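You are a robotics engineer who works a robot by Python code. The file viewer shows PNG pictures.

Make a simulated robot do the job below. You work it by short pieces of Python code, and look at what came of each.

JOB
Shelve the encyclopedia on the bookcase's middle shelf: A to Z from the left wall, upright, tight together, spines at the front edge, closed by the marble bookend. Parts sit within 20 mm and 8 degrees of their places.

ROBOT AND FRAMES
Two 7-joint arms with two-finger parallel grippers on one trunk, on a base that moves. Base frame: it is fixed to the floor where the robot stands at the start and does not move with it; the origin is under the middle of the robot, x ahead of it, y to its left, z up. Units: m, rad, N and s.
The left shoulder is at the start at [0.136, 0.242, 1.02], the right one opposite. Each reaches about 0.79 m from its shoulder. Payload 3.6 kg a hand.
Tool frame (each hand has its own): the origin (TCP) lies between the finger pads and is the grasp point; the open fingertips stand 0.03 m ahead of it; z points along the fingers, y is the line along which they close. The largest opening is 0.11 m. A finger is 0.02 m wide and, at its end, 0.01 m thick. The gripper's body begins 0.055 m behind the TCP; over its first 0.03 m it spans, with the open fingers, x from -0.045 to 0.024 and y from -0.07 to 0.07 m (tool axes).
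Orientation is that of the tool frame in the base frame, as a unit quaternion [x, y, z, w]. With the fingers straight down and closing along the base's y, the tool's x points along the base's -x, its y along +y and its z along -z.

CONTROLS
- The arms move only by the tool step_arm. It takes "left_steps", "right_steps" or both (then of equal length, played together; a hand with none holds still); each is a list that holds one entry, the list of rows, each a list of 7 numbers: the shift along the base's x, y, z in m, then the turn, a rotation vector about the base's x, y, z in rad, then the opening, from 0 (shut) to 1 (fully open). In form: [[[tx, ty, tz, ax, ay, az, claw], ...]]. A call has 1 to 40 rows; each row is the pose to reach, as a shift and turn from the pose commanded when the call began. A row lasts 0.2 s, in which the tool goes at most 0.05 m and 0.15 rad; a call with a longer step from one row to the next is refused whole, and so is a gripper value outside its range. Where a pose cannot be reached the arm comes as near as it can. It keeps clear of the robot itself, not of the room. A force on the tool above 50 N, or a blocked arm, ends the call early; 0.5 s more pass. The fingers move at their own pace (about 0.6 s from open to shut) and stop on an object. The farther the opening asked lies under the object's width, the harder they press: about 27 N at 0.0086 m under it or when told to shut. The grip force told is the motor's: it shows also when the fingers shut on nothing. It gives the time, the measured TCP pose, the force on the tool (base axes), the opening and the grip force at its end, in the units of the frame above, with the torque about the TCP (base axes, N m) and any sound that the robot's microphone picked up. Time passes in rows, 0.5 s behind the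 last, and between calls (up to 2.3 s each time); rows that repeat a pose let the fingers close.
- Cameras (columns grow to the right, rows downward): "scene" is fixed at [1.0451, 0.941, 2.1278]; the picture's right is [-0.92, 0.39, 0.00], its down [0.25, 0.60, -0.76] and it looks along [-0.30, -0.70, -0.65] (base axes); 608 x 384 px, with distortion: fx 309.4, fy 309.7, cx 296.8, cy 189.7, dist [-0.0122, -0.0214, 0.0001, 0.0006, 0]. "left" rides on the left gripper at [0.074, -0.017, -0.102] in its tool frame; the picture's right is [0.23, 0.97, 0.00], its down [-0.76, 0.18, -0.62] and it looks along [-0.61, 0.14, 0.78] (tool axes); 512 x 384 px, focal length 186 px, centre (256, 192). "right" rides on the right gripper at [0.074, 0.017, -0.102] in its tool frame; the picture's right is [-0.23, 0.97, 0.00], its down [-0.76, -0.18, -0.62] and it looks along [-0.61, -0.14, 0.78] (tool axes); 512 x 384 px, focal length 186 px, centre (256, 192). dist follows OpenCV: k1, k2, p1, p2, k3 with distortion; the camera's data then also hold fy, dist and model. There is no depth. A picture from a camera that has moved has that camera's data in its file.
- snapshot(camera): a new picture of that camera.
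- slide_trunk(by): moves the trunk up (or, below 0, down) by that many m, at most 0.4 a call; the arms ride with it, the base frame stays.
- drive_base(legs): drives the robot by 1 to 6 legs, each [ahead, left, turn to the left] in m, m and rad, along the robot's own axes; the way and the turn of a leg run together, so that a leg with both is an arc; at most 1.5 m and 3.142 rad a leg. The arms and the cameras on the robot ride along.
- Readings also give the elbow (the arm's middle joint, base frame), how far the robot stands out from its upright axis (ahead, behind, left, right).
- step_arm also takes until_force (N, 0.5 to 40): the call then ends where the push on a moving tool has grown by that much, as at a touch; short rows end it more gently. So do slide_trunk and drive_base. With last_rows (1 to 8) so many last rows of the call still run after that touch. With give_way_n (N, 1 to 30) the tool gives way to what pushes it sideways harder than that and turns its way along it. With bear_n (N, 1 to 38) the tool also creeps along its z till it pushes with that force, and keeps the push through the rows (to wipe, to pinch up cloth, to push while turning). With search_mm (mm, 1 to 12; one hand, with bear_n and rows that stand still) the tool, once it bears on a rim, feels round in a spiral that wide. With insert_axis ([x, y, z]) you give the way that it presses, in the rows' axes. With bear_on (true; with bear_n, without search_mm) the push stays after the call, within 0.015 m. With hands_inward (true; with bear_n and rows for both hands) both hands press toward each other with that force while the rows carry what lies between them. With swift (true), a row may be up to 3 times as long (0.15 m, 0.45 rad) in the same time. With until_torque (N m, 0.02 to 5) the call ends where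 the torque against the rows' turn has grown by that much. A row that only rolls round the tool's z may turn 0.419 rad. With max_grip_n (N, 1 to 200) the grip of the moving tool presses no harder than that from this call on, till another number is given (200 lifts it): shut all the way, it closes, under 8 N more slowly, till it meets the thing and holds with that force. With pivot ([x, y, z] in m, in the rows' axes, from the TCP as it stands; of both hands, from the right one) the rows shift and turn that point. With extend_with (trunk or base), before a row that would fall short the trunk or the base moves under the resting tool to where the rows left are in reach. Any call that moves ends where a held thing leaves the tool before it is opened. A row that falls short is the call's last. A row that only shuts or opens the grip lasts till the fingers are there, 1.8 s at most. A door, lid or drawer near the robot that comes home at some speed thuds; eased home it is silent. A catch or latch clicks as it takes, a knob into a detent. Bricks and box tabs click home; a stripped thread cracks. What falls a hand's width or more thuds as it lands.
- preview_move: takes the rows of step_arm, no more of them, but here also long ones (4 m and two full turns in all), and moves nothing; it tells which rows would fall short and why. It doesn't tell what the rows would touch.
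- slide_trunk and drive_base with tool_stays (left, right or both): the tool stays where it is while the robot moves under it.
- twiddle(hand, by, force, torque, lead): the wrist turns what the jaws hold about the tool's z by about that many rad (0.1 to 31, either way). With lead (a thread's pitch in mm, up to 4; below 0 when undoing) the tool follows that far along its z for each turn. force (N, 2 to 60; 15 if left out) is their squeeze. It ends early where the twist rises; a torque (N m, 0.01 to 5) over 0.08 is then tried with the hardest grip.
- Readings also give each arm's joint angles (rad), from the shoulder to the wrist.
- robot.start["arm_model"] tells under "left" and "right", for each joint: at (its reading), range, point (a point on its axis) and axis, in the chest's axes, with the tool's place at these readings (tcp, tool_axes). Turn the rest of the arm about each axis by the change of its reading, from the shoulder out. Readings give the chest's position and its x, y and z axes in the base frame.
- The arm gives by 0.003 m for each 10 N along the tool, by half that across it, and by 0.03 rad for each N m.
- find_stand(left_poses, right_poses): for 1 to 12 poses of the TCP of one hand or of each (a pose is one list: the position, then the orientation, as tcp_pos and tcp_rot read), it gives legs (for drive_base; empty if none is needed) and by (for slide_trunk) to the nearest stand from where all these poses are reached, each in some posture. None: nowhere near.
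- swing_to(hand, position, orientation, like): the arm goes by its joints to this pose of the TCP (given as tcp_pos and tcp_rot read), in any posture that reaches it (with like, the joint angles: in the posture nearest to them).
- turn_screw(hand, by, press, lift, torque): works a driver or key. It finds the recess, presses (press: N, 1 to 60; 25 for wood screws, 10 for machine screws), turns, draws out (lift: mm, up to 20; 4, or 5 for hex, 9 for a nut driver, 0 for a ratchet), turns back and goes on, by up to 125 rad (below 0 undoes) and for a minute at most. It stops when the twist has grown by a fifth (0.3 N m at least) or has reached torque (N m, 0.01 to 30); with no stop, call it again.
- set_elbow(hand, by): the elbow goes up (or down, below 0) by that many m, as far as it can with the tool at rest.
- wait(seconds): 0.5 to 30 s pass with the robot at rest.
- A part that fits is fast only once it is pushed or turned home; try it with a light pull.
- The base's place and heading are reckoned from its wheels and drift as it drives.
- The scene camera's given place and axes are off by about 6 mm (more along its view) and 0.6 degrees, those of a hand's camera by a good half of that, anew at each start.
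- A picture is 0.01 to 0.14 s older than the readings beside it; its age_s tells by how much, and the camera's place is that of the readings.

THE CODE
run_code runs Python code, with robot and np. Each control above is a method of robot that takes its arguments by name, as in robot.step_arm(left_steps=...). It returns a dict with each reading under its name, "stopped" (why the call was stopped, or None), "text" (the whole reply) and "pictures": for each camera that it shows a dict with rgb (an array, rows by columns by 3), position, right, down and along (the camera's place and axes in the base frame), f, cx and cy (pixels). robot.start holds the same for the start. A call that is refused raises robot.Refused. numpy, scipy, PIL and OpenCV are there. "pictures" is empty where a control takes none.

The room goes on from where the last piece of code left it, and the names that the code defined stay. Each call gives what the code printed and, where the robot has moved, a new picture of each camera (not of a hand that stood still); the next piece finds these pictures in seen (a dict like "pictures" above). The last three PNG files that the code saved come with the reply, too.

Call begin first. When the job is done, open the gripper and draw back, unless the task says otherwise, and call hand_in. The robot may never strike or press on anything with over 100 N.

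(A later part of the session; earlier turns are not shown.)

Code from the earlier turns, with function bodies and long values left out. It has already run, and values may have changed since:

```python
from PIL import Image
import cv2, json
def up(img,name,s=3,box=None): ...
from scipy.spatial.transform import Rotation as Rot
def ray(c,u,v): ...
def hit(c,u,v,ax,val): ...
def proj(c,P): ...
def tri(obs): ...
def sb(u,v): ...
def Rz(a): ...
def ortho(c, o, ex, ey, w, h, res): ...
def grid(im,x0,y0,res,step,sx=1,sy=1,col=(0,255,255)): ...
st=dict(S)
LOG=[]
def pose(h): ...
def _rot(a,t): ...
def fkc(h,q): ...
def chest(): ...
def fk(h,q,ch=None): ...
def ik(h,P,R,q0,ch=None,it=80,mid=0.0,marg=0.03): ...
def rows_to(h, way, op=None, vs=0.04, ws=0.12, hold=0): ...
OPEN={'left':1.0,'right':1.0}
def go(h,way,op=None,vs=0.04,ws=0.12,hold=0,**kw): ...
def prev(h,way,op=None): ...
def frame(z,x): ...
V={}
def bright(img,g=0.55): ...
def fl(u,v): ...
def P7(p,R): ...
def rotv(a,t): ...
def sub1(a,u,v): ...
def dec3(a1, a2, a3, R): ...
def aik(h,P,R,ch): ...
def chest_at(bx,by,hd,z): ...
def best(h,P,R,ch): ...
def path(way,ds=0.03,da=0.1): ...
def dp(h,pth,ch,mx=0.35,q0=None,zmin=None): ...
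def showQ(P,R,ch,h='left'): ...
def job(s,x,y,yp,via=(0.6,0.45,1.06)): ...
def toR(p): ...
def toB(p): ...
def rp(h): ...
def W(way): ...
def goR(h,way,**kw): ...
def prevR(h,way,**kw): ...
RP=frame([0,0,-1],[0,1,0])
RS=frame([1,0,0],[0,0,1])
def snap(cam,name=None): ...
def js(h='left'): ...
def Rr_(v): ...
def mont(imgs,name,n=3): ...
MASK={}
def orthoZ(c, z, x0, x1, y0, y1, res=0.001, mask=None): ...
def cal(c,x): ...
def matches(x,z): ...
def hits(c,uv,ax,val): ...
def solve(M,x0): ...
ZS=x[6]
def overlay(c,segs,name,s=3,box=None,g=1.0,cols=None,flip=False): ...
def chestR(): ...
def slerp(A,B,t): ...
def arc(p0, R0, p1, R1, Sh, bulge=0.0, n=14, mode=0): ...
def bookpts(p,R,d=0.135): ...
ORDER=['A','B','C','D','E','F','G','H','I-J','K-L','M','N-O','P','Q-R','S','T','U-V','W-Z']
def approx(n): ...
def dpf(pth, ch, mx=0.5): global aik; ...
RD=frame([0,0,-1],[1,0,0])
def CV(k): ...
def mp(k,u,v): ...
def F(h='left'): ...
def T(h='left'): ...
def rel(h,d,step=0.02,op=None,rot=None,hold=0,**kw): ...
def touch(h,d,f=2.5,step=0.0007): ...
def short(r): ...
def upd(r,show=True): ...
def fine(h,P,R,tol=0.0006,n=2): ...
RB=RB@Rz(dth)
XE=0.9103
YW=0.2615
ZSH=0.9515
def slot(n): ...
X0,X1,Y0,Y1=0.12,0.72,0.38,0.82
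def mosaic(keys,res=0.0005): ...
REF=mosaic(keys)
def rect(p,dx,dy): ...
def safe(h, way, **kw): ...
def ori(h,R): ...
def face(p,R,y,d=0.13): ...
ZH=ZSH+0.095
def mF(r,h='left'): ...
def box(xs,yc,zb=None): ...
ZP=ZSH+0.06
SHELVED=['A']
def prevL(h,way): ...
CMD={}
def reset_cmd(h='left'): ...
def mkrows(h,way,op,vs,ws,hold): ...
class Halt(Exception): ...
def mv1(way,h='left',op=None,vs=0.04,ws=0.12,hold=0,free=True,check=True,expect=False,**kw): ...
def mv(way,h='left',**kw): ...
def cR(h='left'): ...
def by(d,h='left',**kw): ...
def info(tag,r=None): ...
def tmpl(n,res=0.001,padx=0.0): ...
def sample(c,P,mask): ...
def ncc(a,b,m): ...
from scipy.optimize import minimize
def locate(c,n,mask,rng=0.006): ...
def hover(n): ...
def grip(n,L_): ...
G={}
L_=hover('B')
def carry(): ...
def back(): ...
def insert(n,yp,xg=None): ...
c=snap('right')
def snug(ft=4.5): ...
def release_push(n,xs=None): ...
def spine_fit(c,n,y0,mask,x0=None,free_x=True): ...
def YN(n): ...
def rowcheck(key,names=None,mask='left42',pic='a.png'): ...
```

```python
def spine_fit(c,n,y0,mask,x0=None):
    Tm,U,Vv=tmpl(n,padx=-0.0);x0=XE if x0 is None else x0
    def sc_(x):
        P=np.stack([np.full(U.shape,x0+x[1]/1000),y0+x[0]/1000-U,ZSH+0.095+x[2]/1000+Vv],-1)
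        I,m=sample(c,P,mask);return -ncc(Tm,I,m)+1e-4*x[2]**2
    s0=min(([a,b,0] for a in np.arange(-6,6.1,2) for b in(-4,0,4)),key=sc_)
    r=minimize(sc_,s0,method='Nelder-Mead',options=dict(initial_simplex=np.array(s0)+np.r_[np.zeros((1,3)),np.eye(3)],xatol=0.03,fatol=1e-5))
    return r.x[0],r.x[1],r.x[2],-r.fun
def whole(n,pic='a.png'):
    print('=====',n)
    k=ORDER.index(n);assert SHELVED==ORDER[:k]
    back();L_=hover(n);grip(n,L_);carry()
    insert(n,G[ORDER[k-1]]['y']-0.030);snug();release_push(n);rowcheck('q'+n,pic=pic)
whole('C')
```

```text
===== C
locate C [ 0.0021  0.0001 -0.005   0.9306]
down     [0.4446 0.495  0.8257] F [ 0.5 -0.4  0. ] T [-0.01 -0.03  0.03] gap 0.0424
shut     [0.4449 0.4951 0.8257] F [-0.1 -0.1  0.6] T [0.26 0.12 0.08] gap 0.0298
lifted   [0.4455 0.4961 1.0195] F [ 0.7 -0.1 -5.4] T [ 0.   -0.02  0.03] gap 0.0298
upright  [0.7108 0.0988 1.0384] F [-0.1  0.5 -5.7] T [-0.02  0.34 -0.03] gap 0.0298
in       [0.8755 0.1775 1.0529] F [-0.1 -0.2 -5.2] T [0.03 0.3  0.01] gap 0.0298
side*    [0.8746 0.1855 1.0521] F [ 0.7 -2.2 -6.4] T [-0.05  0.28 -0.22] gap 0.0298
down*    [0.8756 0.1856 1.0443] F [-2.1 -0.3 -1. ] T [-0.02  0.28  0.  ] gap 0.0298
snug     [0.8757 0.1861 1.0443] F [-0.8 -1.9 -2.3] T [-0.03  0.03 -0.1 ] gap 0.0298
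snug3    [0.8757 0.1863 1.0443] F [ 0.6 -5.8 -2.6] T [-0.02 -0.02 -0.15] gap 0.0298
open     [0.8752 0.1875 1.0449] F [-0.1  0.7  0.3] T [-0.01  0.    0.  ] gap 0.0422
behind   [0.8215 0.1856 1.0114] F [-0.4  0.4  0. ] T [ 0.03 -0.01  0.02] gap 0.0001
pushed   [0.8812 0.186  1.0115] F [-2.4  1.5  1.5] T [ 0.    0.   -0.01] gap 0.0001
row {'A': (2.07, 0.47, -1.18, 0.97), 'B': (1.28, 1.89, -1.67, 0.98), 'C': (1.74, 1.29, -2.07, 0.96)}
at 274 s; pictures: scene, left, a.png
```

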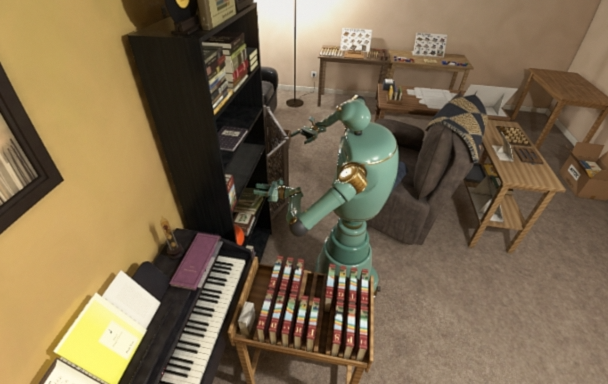

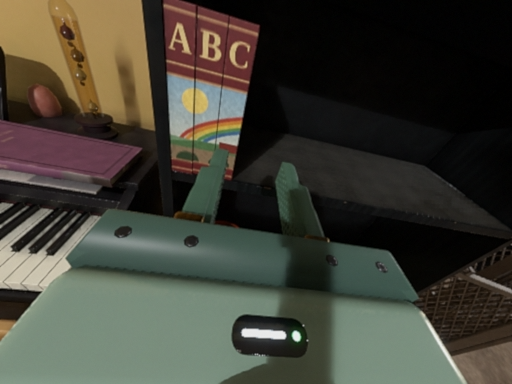

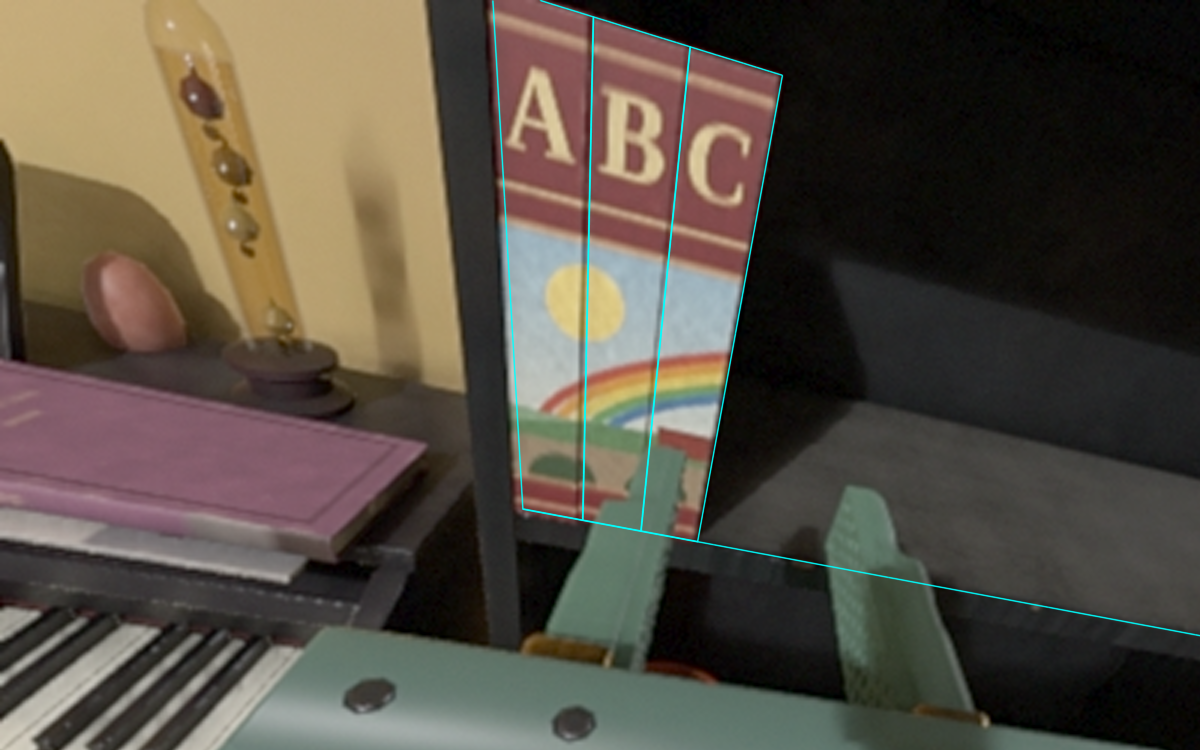

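```python
whole('D');whole('E','b.png')
```

```text
===== D
locate D [ 0.0005  0.0009 -0.0025  0.9241]
down     [0.5536 0.6972 0.8272] F [ 0.6  0.8 -0.5] T [-0.02  0.02  0.01] gap 0.0419
shut     [0.553  0.6971 0.8269] F [-0.3 -0.3  0.6] T [ 0.14 -0.06  0.01] gap 0.0301
lifted   [0.5534 0.6959 1.0193] F [-0.2  0.2 -5.8] T [-0.03 -0.03  0.02] gap 0.0301
upright  [0.7098 0.1002 1.0405] F [-0.1  0.2 -5.6] T [0.02 0.29 0.  ] gap 0.0301
in       [0.8736 0.1465 1.0508] F [-0.4 -0.  -5.9] T [0.01 0.34 0.01] gap 0.0301
side*    [0.8759 0.1569 1.0506] F [ 1.2 -1.8 -6.2] T [-0.04  0.27 -0.07] gap 0.0301
down*    [0.8747 0.1552 1.0466] F [ 1.6 -0.6 -1.4] T [-0.01 -0.07 -0.22] gap 0.0301
snug     [0.8747 0.1557 1.0466] F [ 0.1 -2.8 -2.5] T [-0.01 -0.03 -0.31] gap 0.0301
snug2    [0.8747 0.1558 1.0466] F [ 0.9 -5.3 -2.7] T [-0.02 -0.08 -0.17] gap 0.0301
open     [0.8752 0.1555 1.0454] F [-0.8  0.7 -0.1] T [ 0.01 -0.02 -0.01] gap 0.0421
behind   [0.8197 0.1546 1.0105] F [ 0.3  0.1 -0.4] T [-0.01 -0.02  0.02] gap 0.0
pushed   [0.8796 0.1562 1.0124] F [-2.2 -0.1  1.2] T [0.01 0.01 0.02] gap 0.0
pushed2  [0.8808 0.157  1.0099] F [-1.9 -0.1  0.8] T [-0.   -0.1  -0.02] gap 0.0
row {'A': (1.29, 0.82, -0.61, 0.97), 'B': (-0.12, 0.98, -0.9, 0.84), 'C': (0.02, -0.89, -1.12, 0.92), 'D': (-0.63, 1.66, -1.01, 0.98)}
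===== E
locate E [ 0.0011  0.002  -0.0088  0.8911]
down     [0.6074 0.497  0.8264] F [-0.5 -0.2  0.6] T [ 0.03 -0.01 -0.02] gap 0.0422
shut     [0.6073 0.497  0.8265] F [0.6 0.4 0.6] T [ 0.05 -0.06  0.05] gap 0.03
lifted   [0.6075 0.4976 1.0196] F [-0.6  0.5 -4.3] T [0.01 0.02 0.06] gap 0.03
upright  [0.7116 0.1006 1.0398] F [ 0.1 -0.3 -4.7] T [-0.01  0.3  -0.01] gap 0.03
in       [0.8745 0.1185 1.0518] F [-0.5  0.2 -5.5] T [0.02 0.31 0.01] gap 0.03
side*    [0.8742 0.1265 1.0503] F [ 1.5 -2.4 -4.5] T [ 0.04  0.35 -0.11] gap 0.03
down*    [0.873  0.1264 1.0449] F [-0.2 -0.1 -1.8] T [-0.01  0.17  0.04] gap 0.03
snug     [0.8733 0.1267 1.0451] F [-0.9 -2.1 -1.6] T [-0.04  0.09 -0.06] gap 0.03
snug3    [0.8732 0.1269 1.0451] F [ 0.4 -5.7 -2.2] T [ 0.02  0.1  -0.18] gap 0.03
open     [0.8741 0.1273 1.0465] F [ 0.3 -0.3 -0.8] T [ 0.   -0.02  0.  ] gap 0.0419
behind   [0.8191 0.1256 1.0118] F [ 0.4 -0.2 -0.7] T [ 0.01 -0.    0.02] gap 0.0
pushed   [0.8814 0.1277 1.0122] F [-1.8  0.9  1.4] T [-0.01 -0.06  0.02] gap 0.0
row {'A': (1.32, 1.65, -0.26, 0.97), 'B': (-0.02, 2.49, -0.76, 0.83), 'C': (-0.48, -0.72, -0.77, 0.82), 'D': (-0.68, 2.02, -0.74, 0.98), 'E': (-0.24, 0.42, -1.46, 0.92)}
at 391 s; pictures: scene, right, left, a.png, b.png
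```

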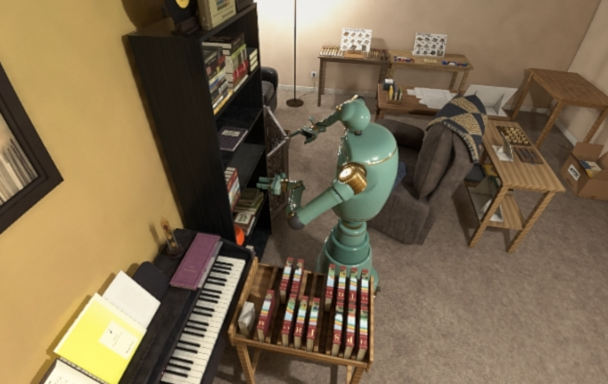

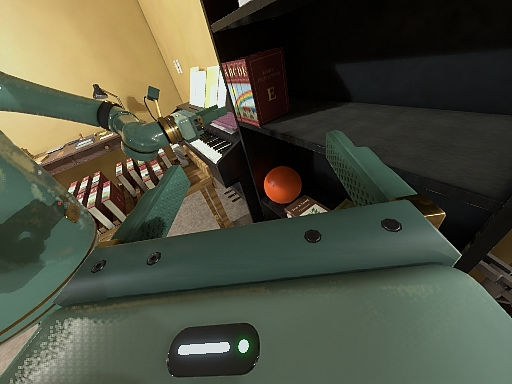

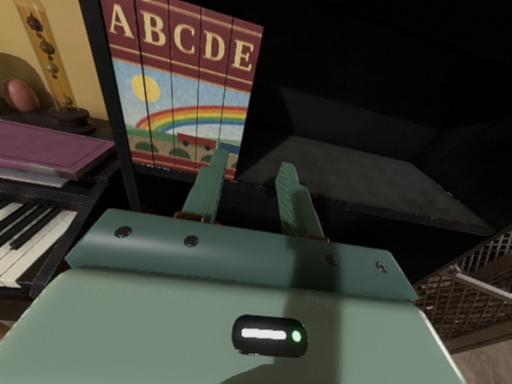

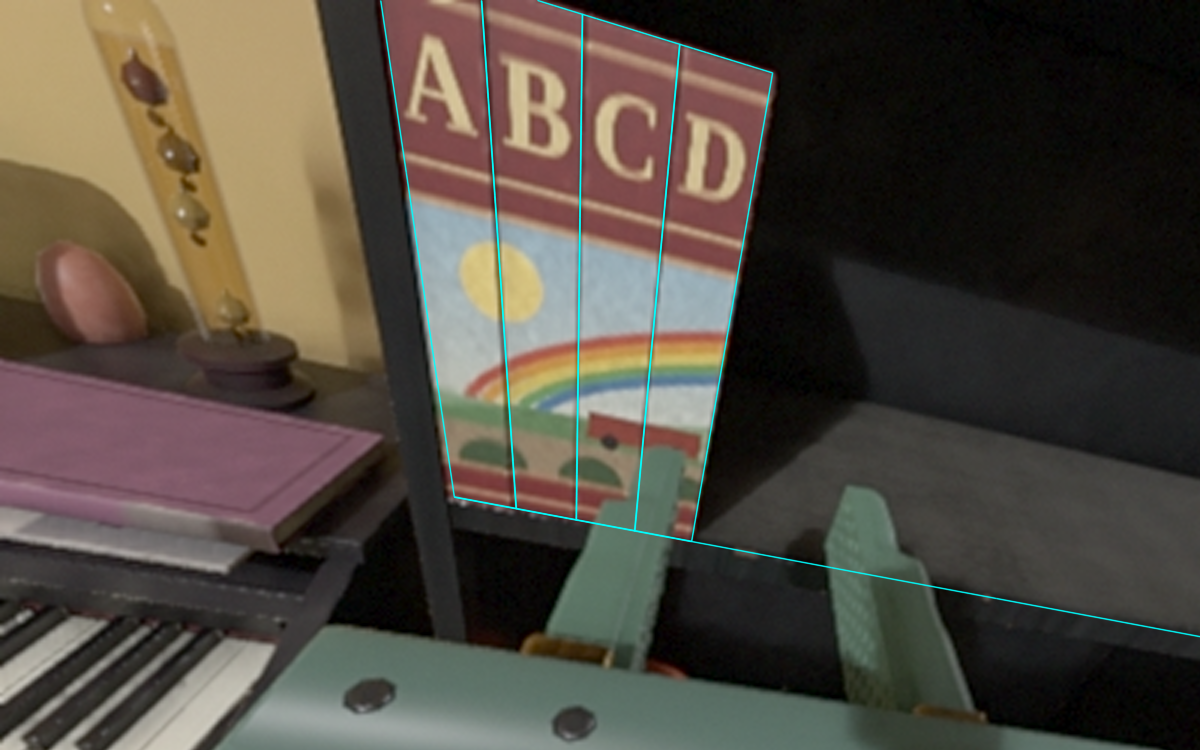

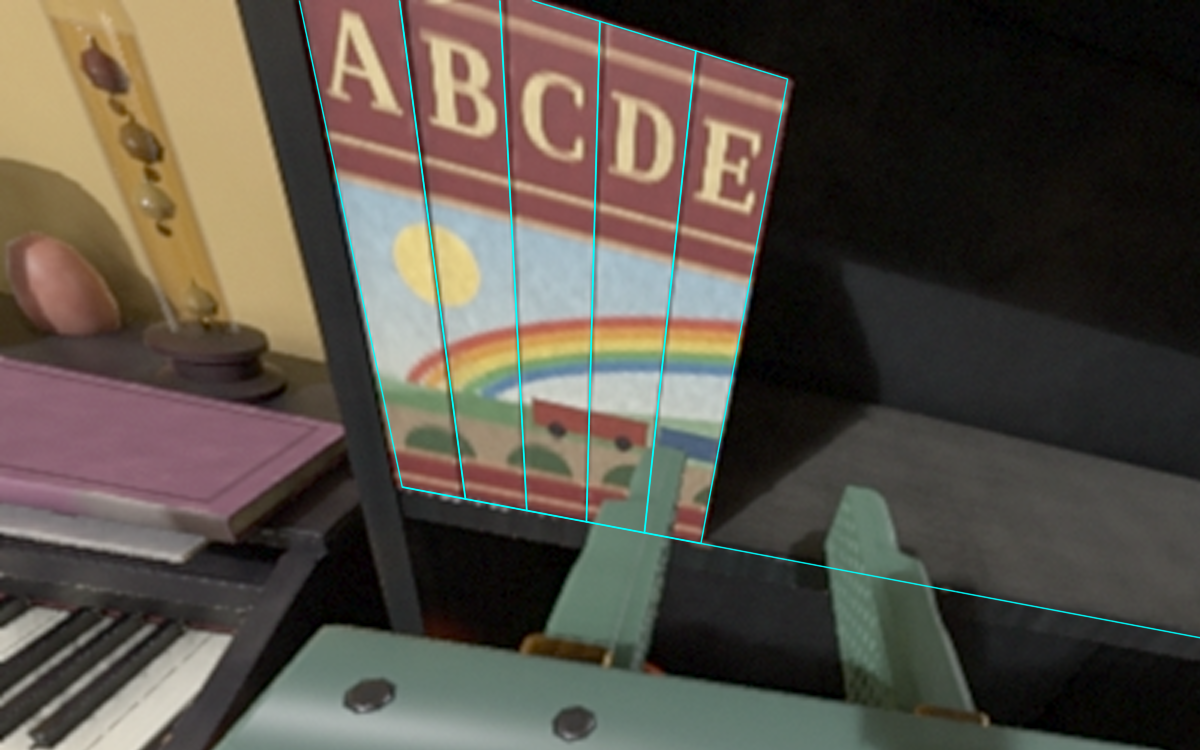

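```python
whole('F');js();whole('G');js()
```

```text
===== F
locate F [-0.0006  0.      0.0015  0.9249]
down     [0.3907 0.6963 0.8249] F [ 0.1 -0.3  0.2] T [-0.03  0.01 -0.04] gap 0.0421
shut     [0.3894 0.6956 0.826 ] F [ 0.2 -0.1  0. ] T [ 0.18 -0.01  0.03] gap 0.0298
lifted   [0.3894 0.6949 1.0195] F [ 0.3 -0.9 -5.1] T [-0.01  0.01 -0.01] gap 0.0298
upright  [0.7097 0.0989 1.041 ] F [-0.6  0.3 -4.9] T [0.02 0.31 0.02] gap 0.0298
in       [0.8751 0.0894 1.0517] F [-0.5 -0.1 -4.8] T [-0.01  0.33  0.  ] gap 0.0298
side*    [0.8757 0.0966 1.0509] F [-0.1 -1.3 -5.4] T [-0.02  0.34 -0.26] gap 0.0298
down*    [0.8751 0.0972 1.0463] F [-0.4 -1.2 -1.7] T [-0.06  0.23 -0.01] gap 0.0298
snug     [0.8752 0.0971 1.0464] F [-0.2 -1.7 -1.7] T [-0.    0.02 -0.22] gap 0.0298
snug3    [0.8752 0.0976 1.0464] F [ 0.6 -5.7 -2.1] T [-0.01 -0.04 -0.28] gap 0.0298
open     [0.8764 0.0966 1.0463] F [-0.2 -0.5  0.3] T [0.01 0.01 0.02] gap 0.0417
behind   [0.8195 0.0967 1.0105] F [-0.2 -0.4  0.1] T [ 0.02 -0.01 -0.04] gap 0.0
pushed   [0.8811 0.0976 1.0127] F [-2.3  0.1  0.6] T [ 0.02 -0.03 -0.02] gap 0.0
row {'B': (0.28, 1.59, -1.37, 0.83), 'C': (0.37, 0.3, -1.64, 0.82), 'D': (-0.12, 1.87, -1.41, 0.97), 'E': (0.07, -0.16, -2.0, 0.94), 'F': (0.37, 3.19, -1.78, 0.99)}
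left q [ 0.956  0.36  -1.55   1.848 -0.127 -1.791 -0.977] p [0.7697 0.0675 1.0498] elb [0.5322 0.3525 1.081 ] chest z 1.2739 gap 0.0417 F [-0.304  -0.0872  0.7   ] T [ 0.0057 -0.0082 -0.01  ]
===== G
locate G [ 0.0022 -0.0006  0.0018  0.8746]
down     [0.283  0.495  0.8266] F [-0.1 -0.3  1.1] T [ 0.05  0.02 -0.01] gap 0.0417
shut     [0.2836 0.495  0.8267] F [0.3 0.3 0.8] T [ 0.12 -0.07 -0.01] gap 0.0299
Traceback (most recent call last):
  File "code45", line 13, in whole
    back();L_=hover(n);grip(n,L_);carry()
                       ~~~~^^^^^^
  File "code42", line 84, in grip
    mv([([s[0],s[1],1.02],R)],vs=0.02);info('lifted');snap('left','l'+n)
    ~~^^^^^^^^^^^^^^^^^^^^^^^^^^^^^^^^
  File "code42", line 43, in mv
    r=mv1(way[i:j],h,**kw);i=j
  File "code42", line 21, in mv1
    if not t.startswith('every'): raise Halt('preview: '+t)
                                  ^^^^^^^^^^^^^^^^^^^^^^^^^
Halt: preview: left hand would fall short: row 9 (row 9: joint 4 at its end (1 is at the shoulder); short by 0.017 m and 0.0 rad; the last pose is in reach with the trunk moved by 0.05 m; with extend_with the robot looks for a place from which the rows are in reach)
at 467 s; pictures: scene, right, left, a.png
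```

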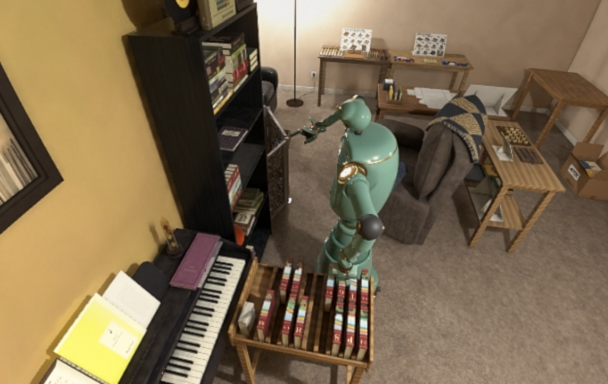

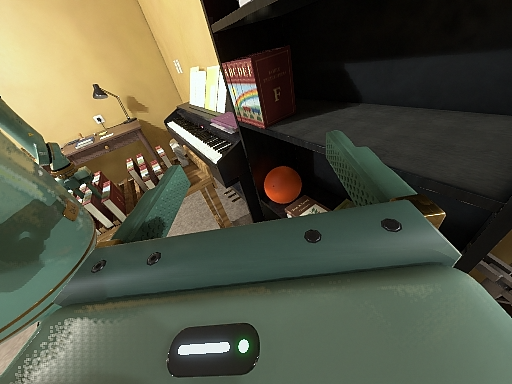

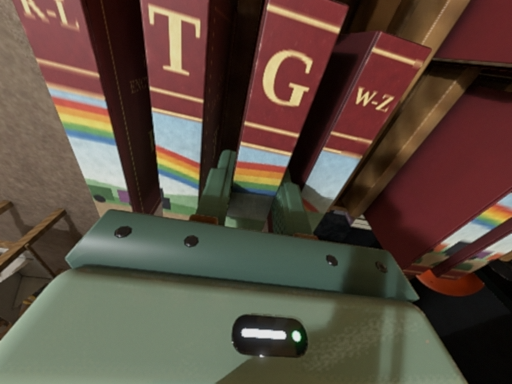

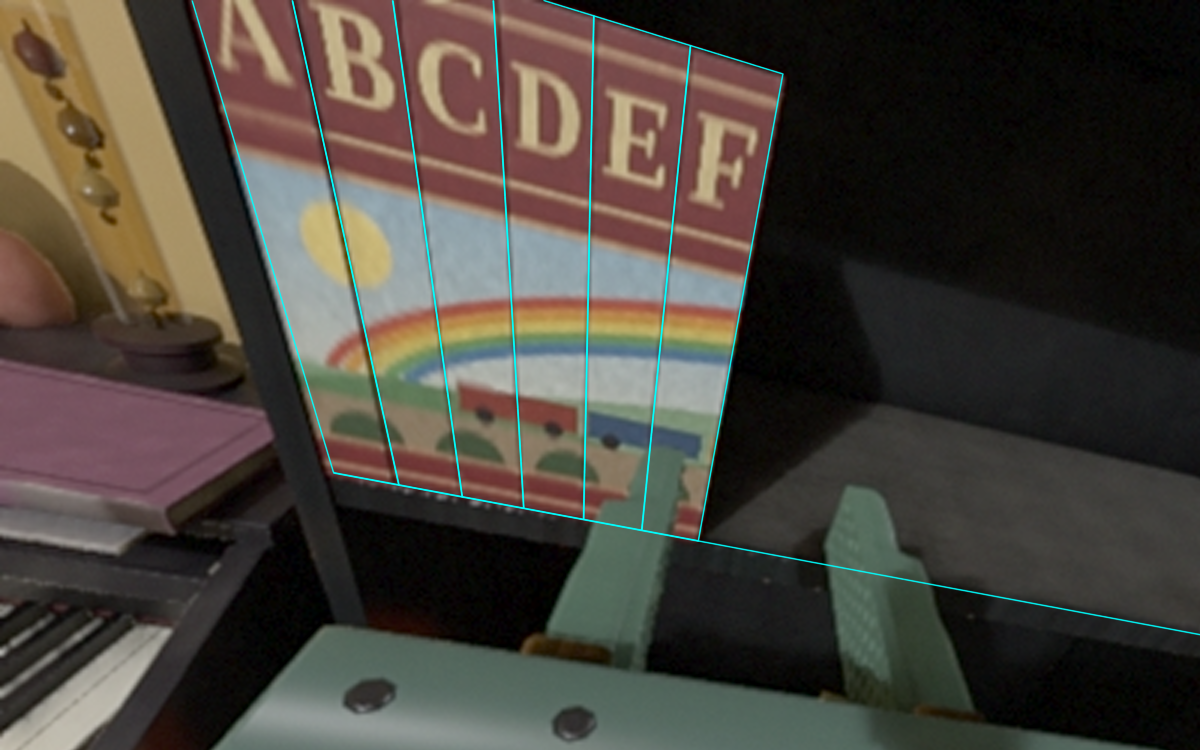

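```python
def liftout(n):
    p,R=cR()
    mv([([p[0],p[1],0.985],R)],vs=0.02);info('lifted');snap('left','l'+n)
    if not -6.8<F()[2]<-4: raise Halt('weight')
    mv([([p[0],max(p[1],0.58) if p[0]<0.45 else p[1],1.025],RP)],vs=0.02)
def grip(n,L_):
    dx,dy,th,q=L_
    if q<0.8 or abs(dx)>0.004 or abs(dy)>0.006 or abs(th)>0.03: raise Halt('locate')
    s=slot(n)+[dx,dy,0];R=Rz(th*0.5)@RP
    mv([([s[0],s[1],0.873],R)],vs=0.01)
    mv([([s[0],s[1],0.826],R)],vs=0.004,until_force=4);info('down')
    r=by([0,0,0],op=0.0,hold=2,free=False,check=False);info('shut',r)
    if abs(st['left_finger_gap']-0.030)>0.002: raise Halt('grip')
    G[n]=dict(off=rp('left')[0]-s)
    by([0,0,0.02],vs=0.005,free=False)
    liftout(n)
n='G';liftout(n);js();carry();js()
insert(n,G['F']['y']-0.030);snug();release_push(n);rowcheck('q'+n);js()
```

```text
lifted   [0.283  0.4947 0.9865] F [ 0.2  0.4 -5.5] T [-0.01 -0.03  0.  ] gap 0.0299
left q [-0.113  2.424 -1.574  2.222  0.691  0.326 -0.852] p [0.2833 0.5803 1.0239] elb [0.3367 0.4934 1.4881] chest z 1.2759 gap 0.0299 F [-0.5207 -0.4784 -5.6   ] T [ 0.0026  0.0139 -0.03  ]
Traceback (most recent call last):
  File "code48", line 18, in <module>
    n='G';liftout(n);js();carry();js()
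                          ~~~~~^^
  File "code43", line 5, in carry
    mv([([0.71,0.10,1.04],RS)],ws=0.08);info('upright')
    ~~^^^^^^^^^^^^^^^^^^^^^^^^^^^^^^^^^
  File "code42", line 43, in mv
    r=mv1(way[i:j],h,**kw);i=j
  File "code42", line 21, in mv1
    if not t.startswith('every'): raise Halt('preview: '+t)
                                  ^^^^^^^^^^^^^^^^^^^^^^^^^
Halt: preview: left hand would fall short: row 12, 13, 14, 15, 16, 17, 18, 19, 20 (row 12: joint 3, 5 at its end (1 is at the shoulder); short by 0.0 m and 0.07 rad; another posture of the arm reaches the last pose; with extend_with the robot looks for a place from which the rows are in reach)
at 478 s; pictures: scene, right, left
```

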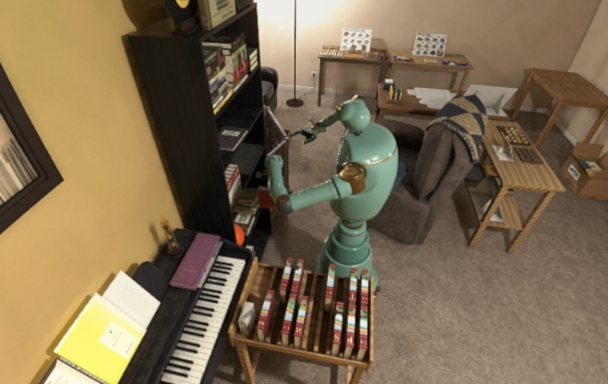

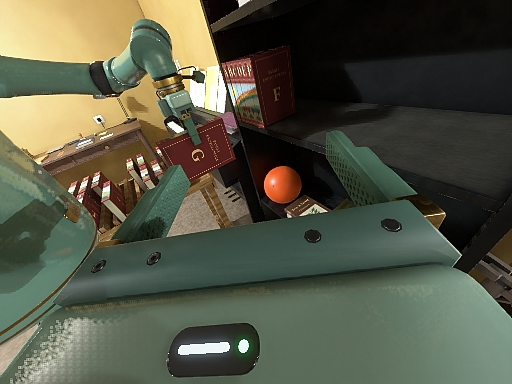

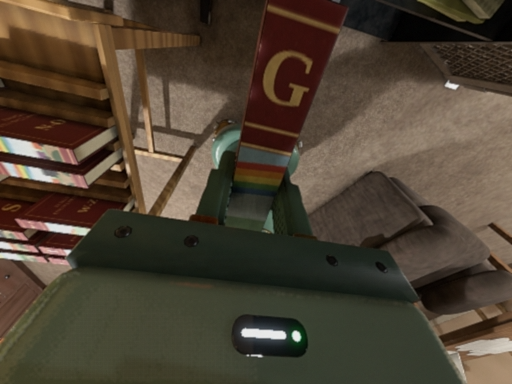

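```python
js();q0=np.array(st['left_joint angles']);ch=chestR()
for k in LOG[-12:]:
    if 'left_joint angles' in k: print(np.array(k['left_joint angles']),toR(k['left_tcp_pos']).round(3))
def sweep(qs,ch):
    out=[]
    for q in qs:
        p,R,pts=fk('left',q,ch);out.append(np.vstack([bookpts(p,R),p+R@[0.09,-0.017,-0.102],pts[3:]]))
    return np.array(out)
q1=np.array([0.866,0.482,-1.6,2.07,-0.168,-1.937,-0.937])
for qq in (q1,np.array([1.091,0.37,-1.049,1.754,2.04,-2.471,-1.04])):
    qs=np.linspace(q0,qq,11);sw=sweep(qs,ch)
    for q,s_ in zip(qs,sw):
        p,R,_=fk('left',q,ch);print(p.round(2),'z',R[:,2].round(2),'x',R[:,0].round(2),s_.min(0).round(2),s_.max(0).round(2))
    print()
```

```text
left q [ 1.323  0.452 -1.351  1.752 -2.56   2.091  0.529] p [0.7004 0.1185 1.02  ] elb [0.5787 0.3797 1.1828] chest z 1.2736 gap 0.0299 F [ 0.5772  0.396  -5.5   ] T [ 0.0057 -0.0082  0.    ]
[ 1.107  0.305 -1.639  1.388 -0.216 -1.403 -0.841] [0.881 0.098 1.013]
[ 1.056  0.363 -1.634  1.557 -0.197 -1.532 -0.852] [0.843 0.098 1.011]
[ 0.956  0.36  -1.55   1.848 -0.127 -1.791 -0.977] [0.77  0.067 1.05 ]
[ 0.456  1.81  -0.857  1.848  2.019 -1.25  -1.131] [0.55 0.58 1.  ]
[ 0.953  2.142 -2.194  2.33   0.845 -0.571 -0.846] [0.279 0.494 0.899]
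[ 1.079  2.066 -2.321  2.26   0.789 -0.588 -0.787] [0.284 0.494 0.874]
[ 1.063  1.855 -2.435  2.136  0.452 -0.501 -0.393] [0.283 0.495 0.827]
[ 1.065  1.854 -2.435  2.136  0.452 -0.501 -0.393] [0.284 0.495 0.827]
[ 0.92   1.881 -2.295  2.182  0.464 -0.497 -0.396] [0.284 0.495 0.847]
[ 0.36   2.337 -1.749  2.491  0.759 -0.276 -0.737] [0.283 0.495 0.986]
[-0.113  2.424 -1.574  2.222  0.691  0.326 -0.852] [0.283 0.58  1.024]
[ 1.323  0.452 -1.351  1.752 -2.56   2.091  0.529] [0.7   0.118 1.02 ]
[0.7  0.12 1.02] z [-0.  0. -1.] x [ 1.  0. -0.] [0.58 0.1  0.88] [0.79 0.38 1.21]
[0.68 0.07 1.  ] z [-0.01 -0.26 -0.96] x [ 0.93 -0.35  0.09] [ 0.57 -0.02  0.86] [0.78 0.38 1.19]
[0.66 0.01 1.01] z [-0.05 -0.55 -0.83] x [ 0.8  -0.52  0.3 ] [ 0.57 -0.13  0.86] [0.75 0.38 1.17]
[ 0.64 -0.04  1.03] z [-0.07 -0.79 -0.61] x [ 0.68 -0.48  0.55] [ 0.56 -0.2   0.89] [0.72 0.38 1.15]
[ 0.63 -0.07  1.07] z [-0.02 -0.95 -0.32] x [ 0.6  -0.27  0.75] [ 0.56 -0.23  0.94] [0.7  0.38 1.16]
[ 0.64 -0.08  1.1 ] z [ 0.12 -0.99 -0.04] x [0.53 0.03 0.85] [ 0.55 -0.22  1.01] [0.72 0.39 1.19]
[ 0.67 -0.07  1.12] z [ 0.35 -0.92  0.16] x [0.42 0.31 0.85] [ 0.54 -0.23  1.03] [0.77 0.39 1.23]
[ 0.7  -0.04  1.12] z [ 0.6  -0.76  0.25] x [0.25 0.47 0.84] [ 0.53 -0.2   1.04] [0.81 0.39 1.24]
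[0.72 0.   1.1 ] z [ 0.82 -0.53  0.21] x [0.08 0.47 0.88] [ 0.52 -0.13  1.01] [0.84 0.39 1.22]
[0.72 0.05 1.07] z [ 0.96 -0.26  0.11] x [-0.02  0.3   0.95] [ 0.51 -0.03  0.98] [0.86 0.39 1.18]
[0.71 0.1  1.04] z [ 1. -0. -0.] x [ 0. -0.  1.] [0.5  0.09 0.95] [0.84 0.39 1.14]

[0.7  0.12 1.02] z [-0.  0. -1.] x [ 1.  0. -0.] [0.58 0.1  0.88] [0.79 0.38 1.21]
[0.67 0.04 1.04] z [-0.13 -0.4  -0.91] x [ 0.94 -0.35  0.03] [ 0.56 -0.06  0.91] [0.78 0.38 1.21]
[ 0.66 -0.03  1.09] z [-0.21 -0.76 -0.61] x [ 0.87 -0.43  0.23] [ 0.54 -0.18  0.98] [0.77 0.38 1.21]
[ 0.67 -0.07  1.17] z [-0.14 -0.97 -0.2 ] x [ 0.9  -0.21  0.39] [ 0.56 -0.22  1.1 ] [0.77 0.38 1.23]
[ 0.72 -0.07  1.24] z [ 0.13 -0.98  0.14] x [0.92 0.17 0.36] [ 0.57 -0.22  1.16] [0.83 0.37 1.3 ]
[ 0.79 -0.04  1.25] z [ 0.49 -0.84  0.22] x [0.82 0.53 0.19] [ 0.57 -0.21  1.15] [0.94 0.37 1.32]
[ 0.84 -0.01  1.21] z [ 0.77 -0.64  0.  ] x [0.64 0.76 0.08] [ 0.57 -0.17  1.15] [1.01 0.37 1.23]
[0.85 0.03 1.14] z [ 0.8  -0.46 -0.38] x [0.53 0.84 0.12] [ 0.57 -0.12  1.06] [1.01 0.37 1.21]
[0.81 0.06 1.07] z [ 0.6  -0.3  -0.74] x [0.63 0.75 0.21] [ 0.57 -0.06  0.94] [0.96 0.36 1.21]
[0.75 0.09 1.03] z [ 0.28 -0.15 -0.95] x [0.87 0.46 0.18] [0.56 0.01 0.88] [0.88 0.36 1.21]
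[0.7  0.12 1.02] z [ 0.01 -0.   -1.  ] x [ 1.   -0.    0.01] [0.56 0.1  0.88] [0.8  0.36 1.21]
at 478 s; pictures: none, as the robot has not moved
```

```python
reset_cmd('right')
Ro=frame([0.5,0.866,0.0],[0,0,1])
mv([([0.62,-0.47,1.10],Ro)],h='right');js('right')
def jpath(qa,qb,pend,Rend,n=24):
    ch=chestR();pa,Ra,_=fk('left',qa,ch);pb,Rb,_=fk('left',qb,ch);p0,R0=cR();way=[]
    for t in np.linspace(0,1,n+1)[1:]:
        p,R,_=fk('left',qa+(qb-qa)*t,ch)
        p=p+(1-t)*(p0-pa)+t*(np.array(pend)-pb)
        R=Rr_((1-t)*Rot.from_matrix(R0@Ra.T).as_rotvec()+t*Rot.from_matrix(Rend@Rb.T).as_rotvec())@R
        way.append((p,R))
    return way
way=jpath(np.array(st['left_joint angles']),q1,[0.70,0.10,1.04],RS,n=38)
rows,_=mkrows('left',way,None,0.04,0.12,0);print(len(rows))
print(robot.preview_move(left_steps=[rows[:40]])['text'])
```

```text
right q [ 0.812  1.656 -1.429  1.384 -2.272 -1.703  1.414] p [ 0.6187 -0.4687  1.0994] elb [ 0.3139 -0.5323  1.2719] chest z 1.2736 gap 0.1102 F [0.0518 0.2781 0.4   ] T [0.0412 0.0283 0.01  ]
41
every row is in reach
at 479 s; pictures: scene, right
```

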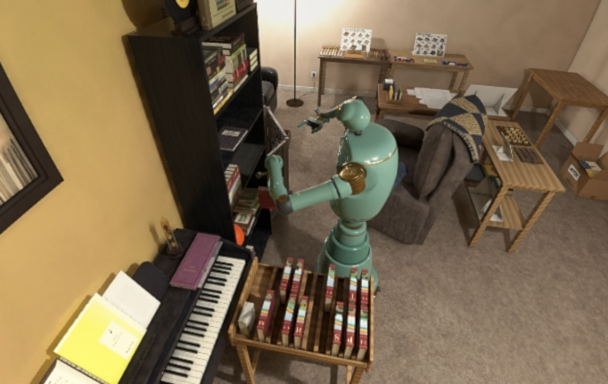

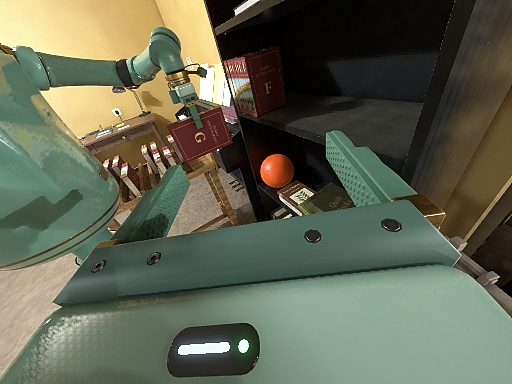

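```python
mv1(way,ws=0.14,vs=0.045);js();info('upright');snap('left','uG')
Image.fromarray(np.hstack([cv2.resize(V[k]['rgb'][:250,190:370],None,fx=3,fy=3,interpolation=cv2.INTER_CUBIC) for k in('lG','uG')])).save('b.png')
```

```text
left q [ 0.63   0.471 -1.379  2.091 -0.377 -1.738 -1.173] p [0.7003 0.0995 1.0405] elb [0.4567 0.3825 1.0297] chest z 1.2734 gap 0.0299 F [-0.4948 -0.3394 -5.    ] T [0.0183 0.2915 0.01  ]
upright  [0.7003 0.0995 1.0405] F [-0.5 -0.3 -5. ] T [0.02 0.29 0.01] gap 0.0299
at 488 s; pictures: scene, left, b.png
```

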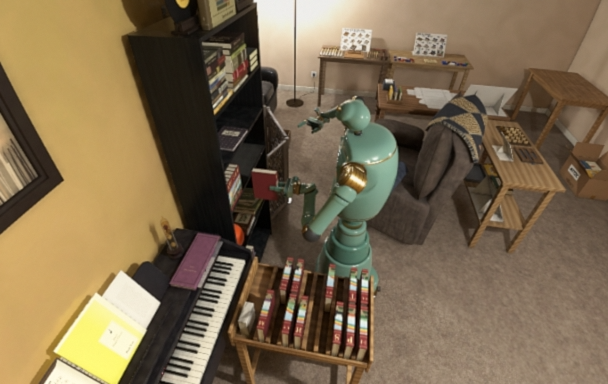

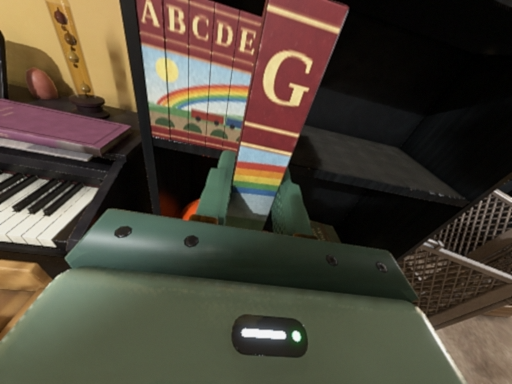

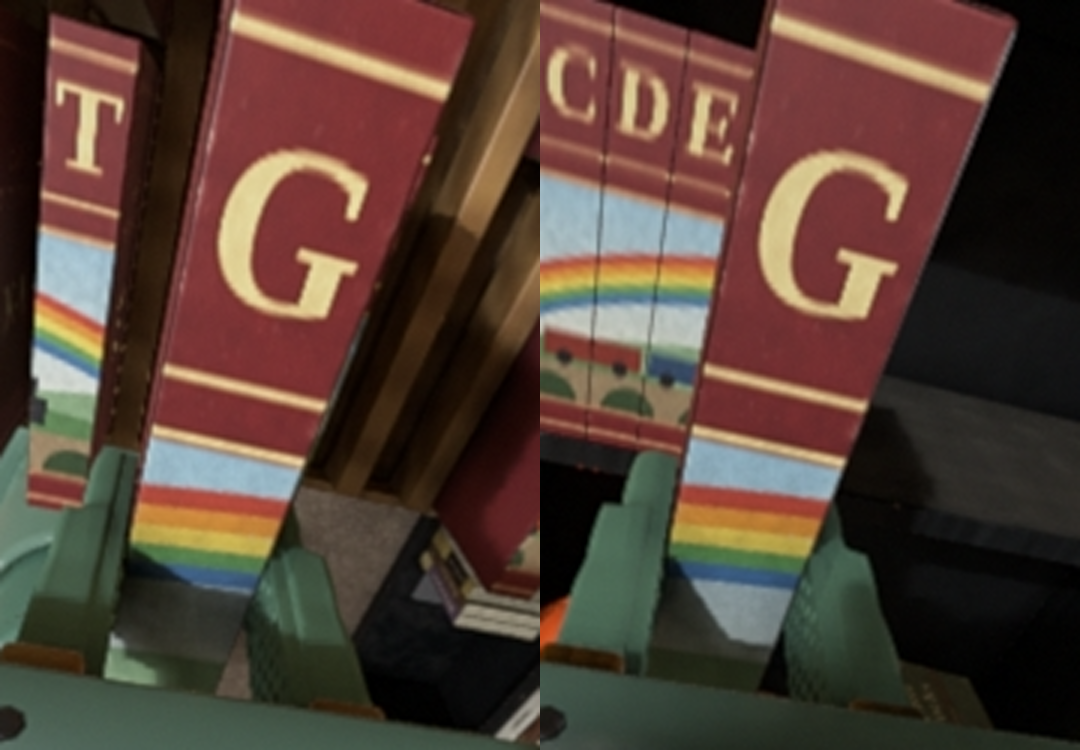

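```python
def carry():
    p,R=cR()
    mv([([max(p[0],0.52),max(p[1],0.56) if p[0]<0.52 else p[1],1.03],RP),([0.68,0.42,1.04],Rz(-0.5)@RP),([0.70,0.12,1.02],RD)],vs=0.03,ws=0.1)
    q=np.array(st['left_joint angles'])
    if q[5]>0:
        if np.abs(q-q0).max()>0.35: raise Halt('unknown posture')
        print('wrist flip path');mv1(jpath(q,q1,[0.70,0.10,1.04],RS,n=38),ws=0.14,vs=0.045)
    else: mv([([0.71,0.10,1.04],RS)],ws=0.08)
    info('upright')
n='G';insert(n,G['F']['y']-0.030);snug();release_push(n);rowcheck('q'+n);js()
whole('H','b.png');js()
```

```text
in       [0.8755 0.0608 1.0513] F [-0.4 -0.1 -5.3] T [ 0.02  0.32 -0.03] gap 0.0299
side*    [0.8755 0.0657 1.0524] F [ 0.1 -3.5 -4.7] T [-0.07  0.26 -0.1 ] gap 0.0299
down*    [0.8762 0.0658 1.0448] F [-0.7 -0.2 -0.2] T [-0.05  0.25 -0.06] gap 0.0299
snug     [0.8764 0.0658 1.0449] F [-0.9 -1.1 -1.2] T [-0.05  0.25 -0.07] gap 0.0299
snug3    [0.8763 0.0661 1.0449] F [ 0.8 -5.2 -1.2] T [-0.07  0.19 -0.18] gap 0.0299
open     [0.8753 0.0668 1.0445] F [0.4 0.6 0.4] T [-0.02  0.02  0.02] gap 0.0418
behind   [0.82   0.0644 1.0118] F [ 0.6 -0.2  0. ] T [ 0.02  0.   -0.01] gap 0.0001
pushed   [0.8808 0.0665 1.0125] F [-2.1  0.4  0.4] T [-0.01  0.02  0.01] gap 0.0001
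row {'C': (1.81, 0.89, -0.6, 0.81), 'D': (0.94, 1.64, -0.22, 0.97), 'E': (0.73, -1.13, -0.8, 0.91), 'F': (1.68, 2.76, -0.63, 0.99), 'G': (0.22, 1.11, 0.42, 0.97)}
left q [ 0.771  0.239 -1.344  1.778 -0.321 -1.641 -1.203] p [0.7683 0.0364 1.0501] elb [0.5034 0.3166 1.0378] chest z 1.2743 gap 0.0414 F [0.1084 0.1956 0.3   ] T [-0.0057  0.0082 -0.01  ]
===== H
locate H [ 0.0006  0.0002 -0.0004  0.9235]
down     [0.4439 0.6967 0.8258] F [-0.6 -0.9 -0.3] T [ 0.01  0.01 -0.01] gap 0.0414
shut     [0.4443 0.6966 0.8262] F [-0.2  0.   0.2] T [ 0.08 -0.02  0.08] gap 0.0297
lifted   [0.4456 0.697  0.9841] F [-0.5 -0.9 -5.2] T [-0.02 -0.05  0.01] gap 0.0297
upright  [0.7096 0.0985 1.0389] F [-0.6 -0.  -5.2] T [0.03 0.32 0.  ] gap 0.0297
in       [0.8751 0.0282 1.0522] F [-0.4 -0.1 -5. ] T [ 0.    0.28 -0.01] gap 0.0297
side*    [0.8746 0.0363 1.0516] F [-0.5 -1.9 -4.7] T [ 0.17  0.2  -0.05] gap 0.0297
down*    [0.8746 0.0369 1.0459] F [-1.4 -2.  -1.7] T [ 0.06  0.28 -0.09] gap 0.0297
snug     [0.8745 0.037  1.0459] F [ 0.2 -3.5 -1.1] T [ 0.07  0.25 -0.13] gap 0.0297
snug1    [0.8746 0.0371 1.0459] F [ 1.  -5.1 -0.8] T [ 0.1   0.18 -0.21] gap 0.0297
open     [0.8747 0.0386 1.0462] F [0.5 0.3 0.4] T [0.   0.01 0.02] gap 0.042
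behind   [0.8188 0.0362 1.0115] F [0.2 0.3 0.6] T [-0.01  0.01  0.01] gap 0.0
pushed   [0.8829 0.0375 1.0133] F [-2.7  0.4  0.3] T [-0.05 -0.07 -0.01] gap 0.0
row {'D': (1.29, 0.79, -0.16, 0.97), 'E': (0.82, -1.83, -0.64, 0.91), 'F': (1.94, 0.91, -0.4, 0.98), 'G': (0.74, -0.37, 0.56, 0.97), 'H': (1.51, 2.28, -0.82, 0.98)}
left q [ 0.942  0.171 -1.536  1.696 -0.127 -1.817 -0.998] p [0.7696 0.0074 1.0513] elb [0.5381 0.2923 1.0716] chest z 1.2739 gap 0.0418 F [ 0.5868 -0.3251  0.7   ] T [ 0.0226 -0.033   0.02  ]
at 582 s; pictures: scene, right, left, a.png, b.png
```

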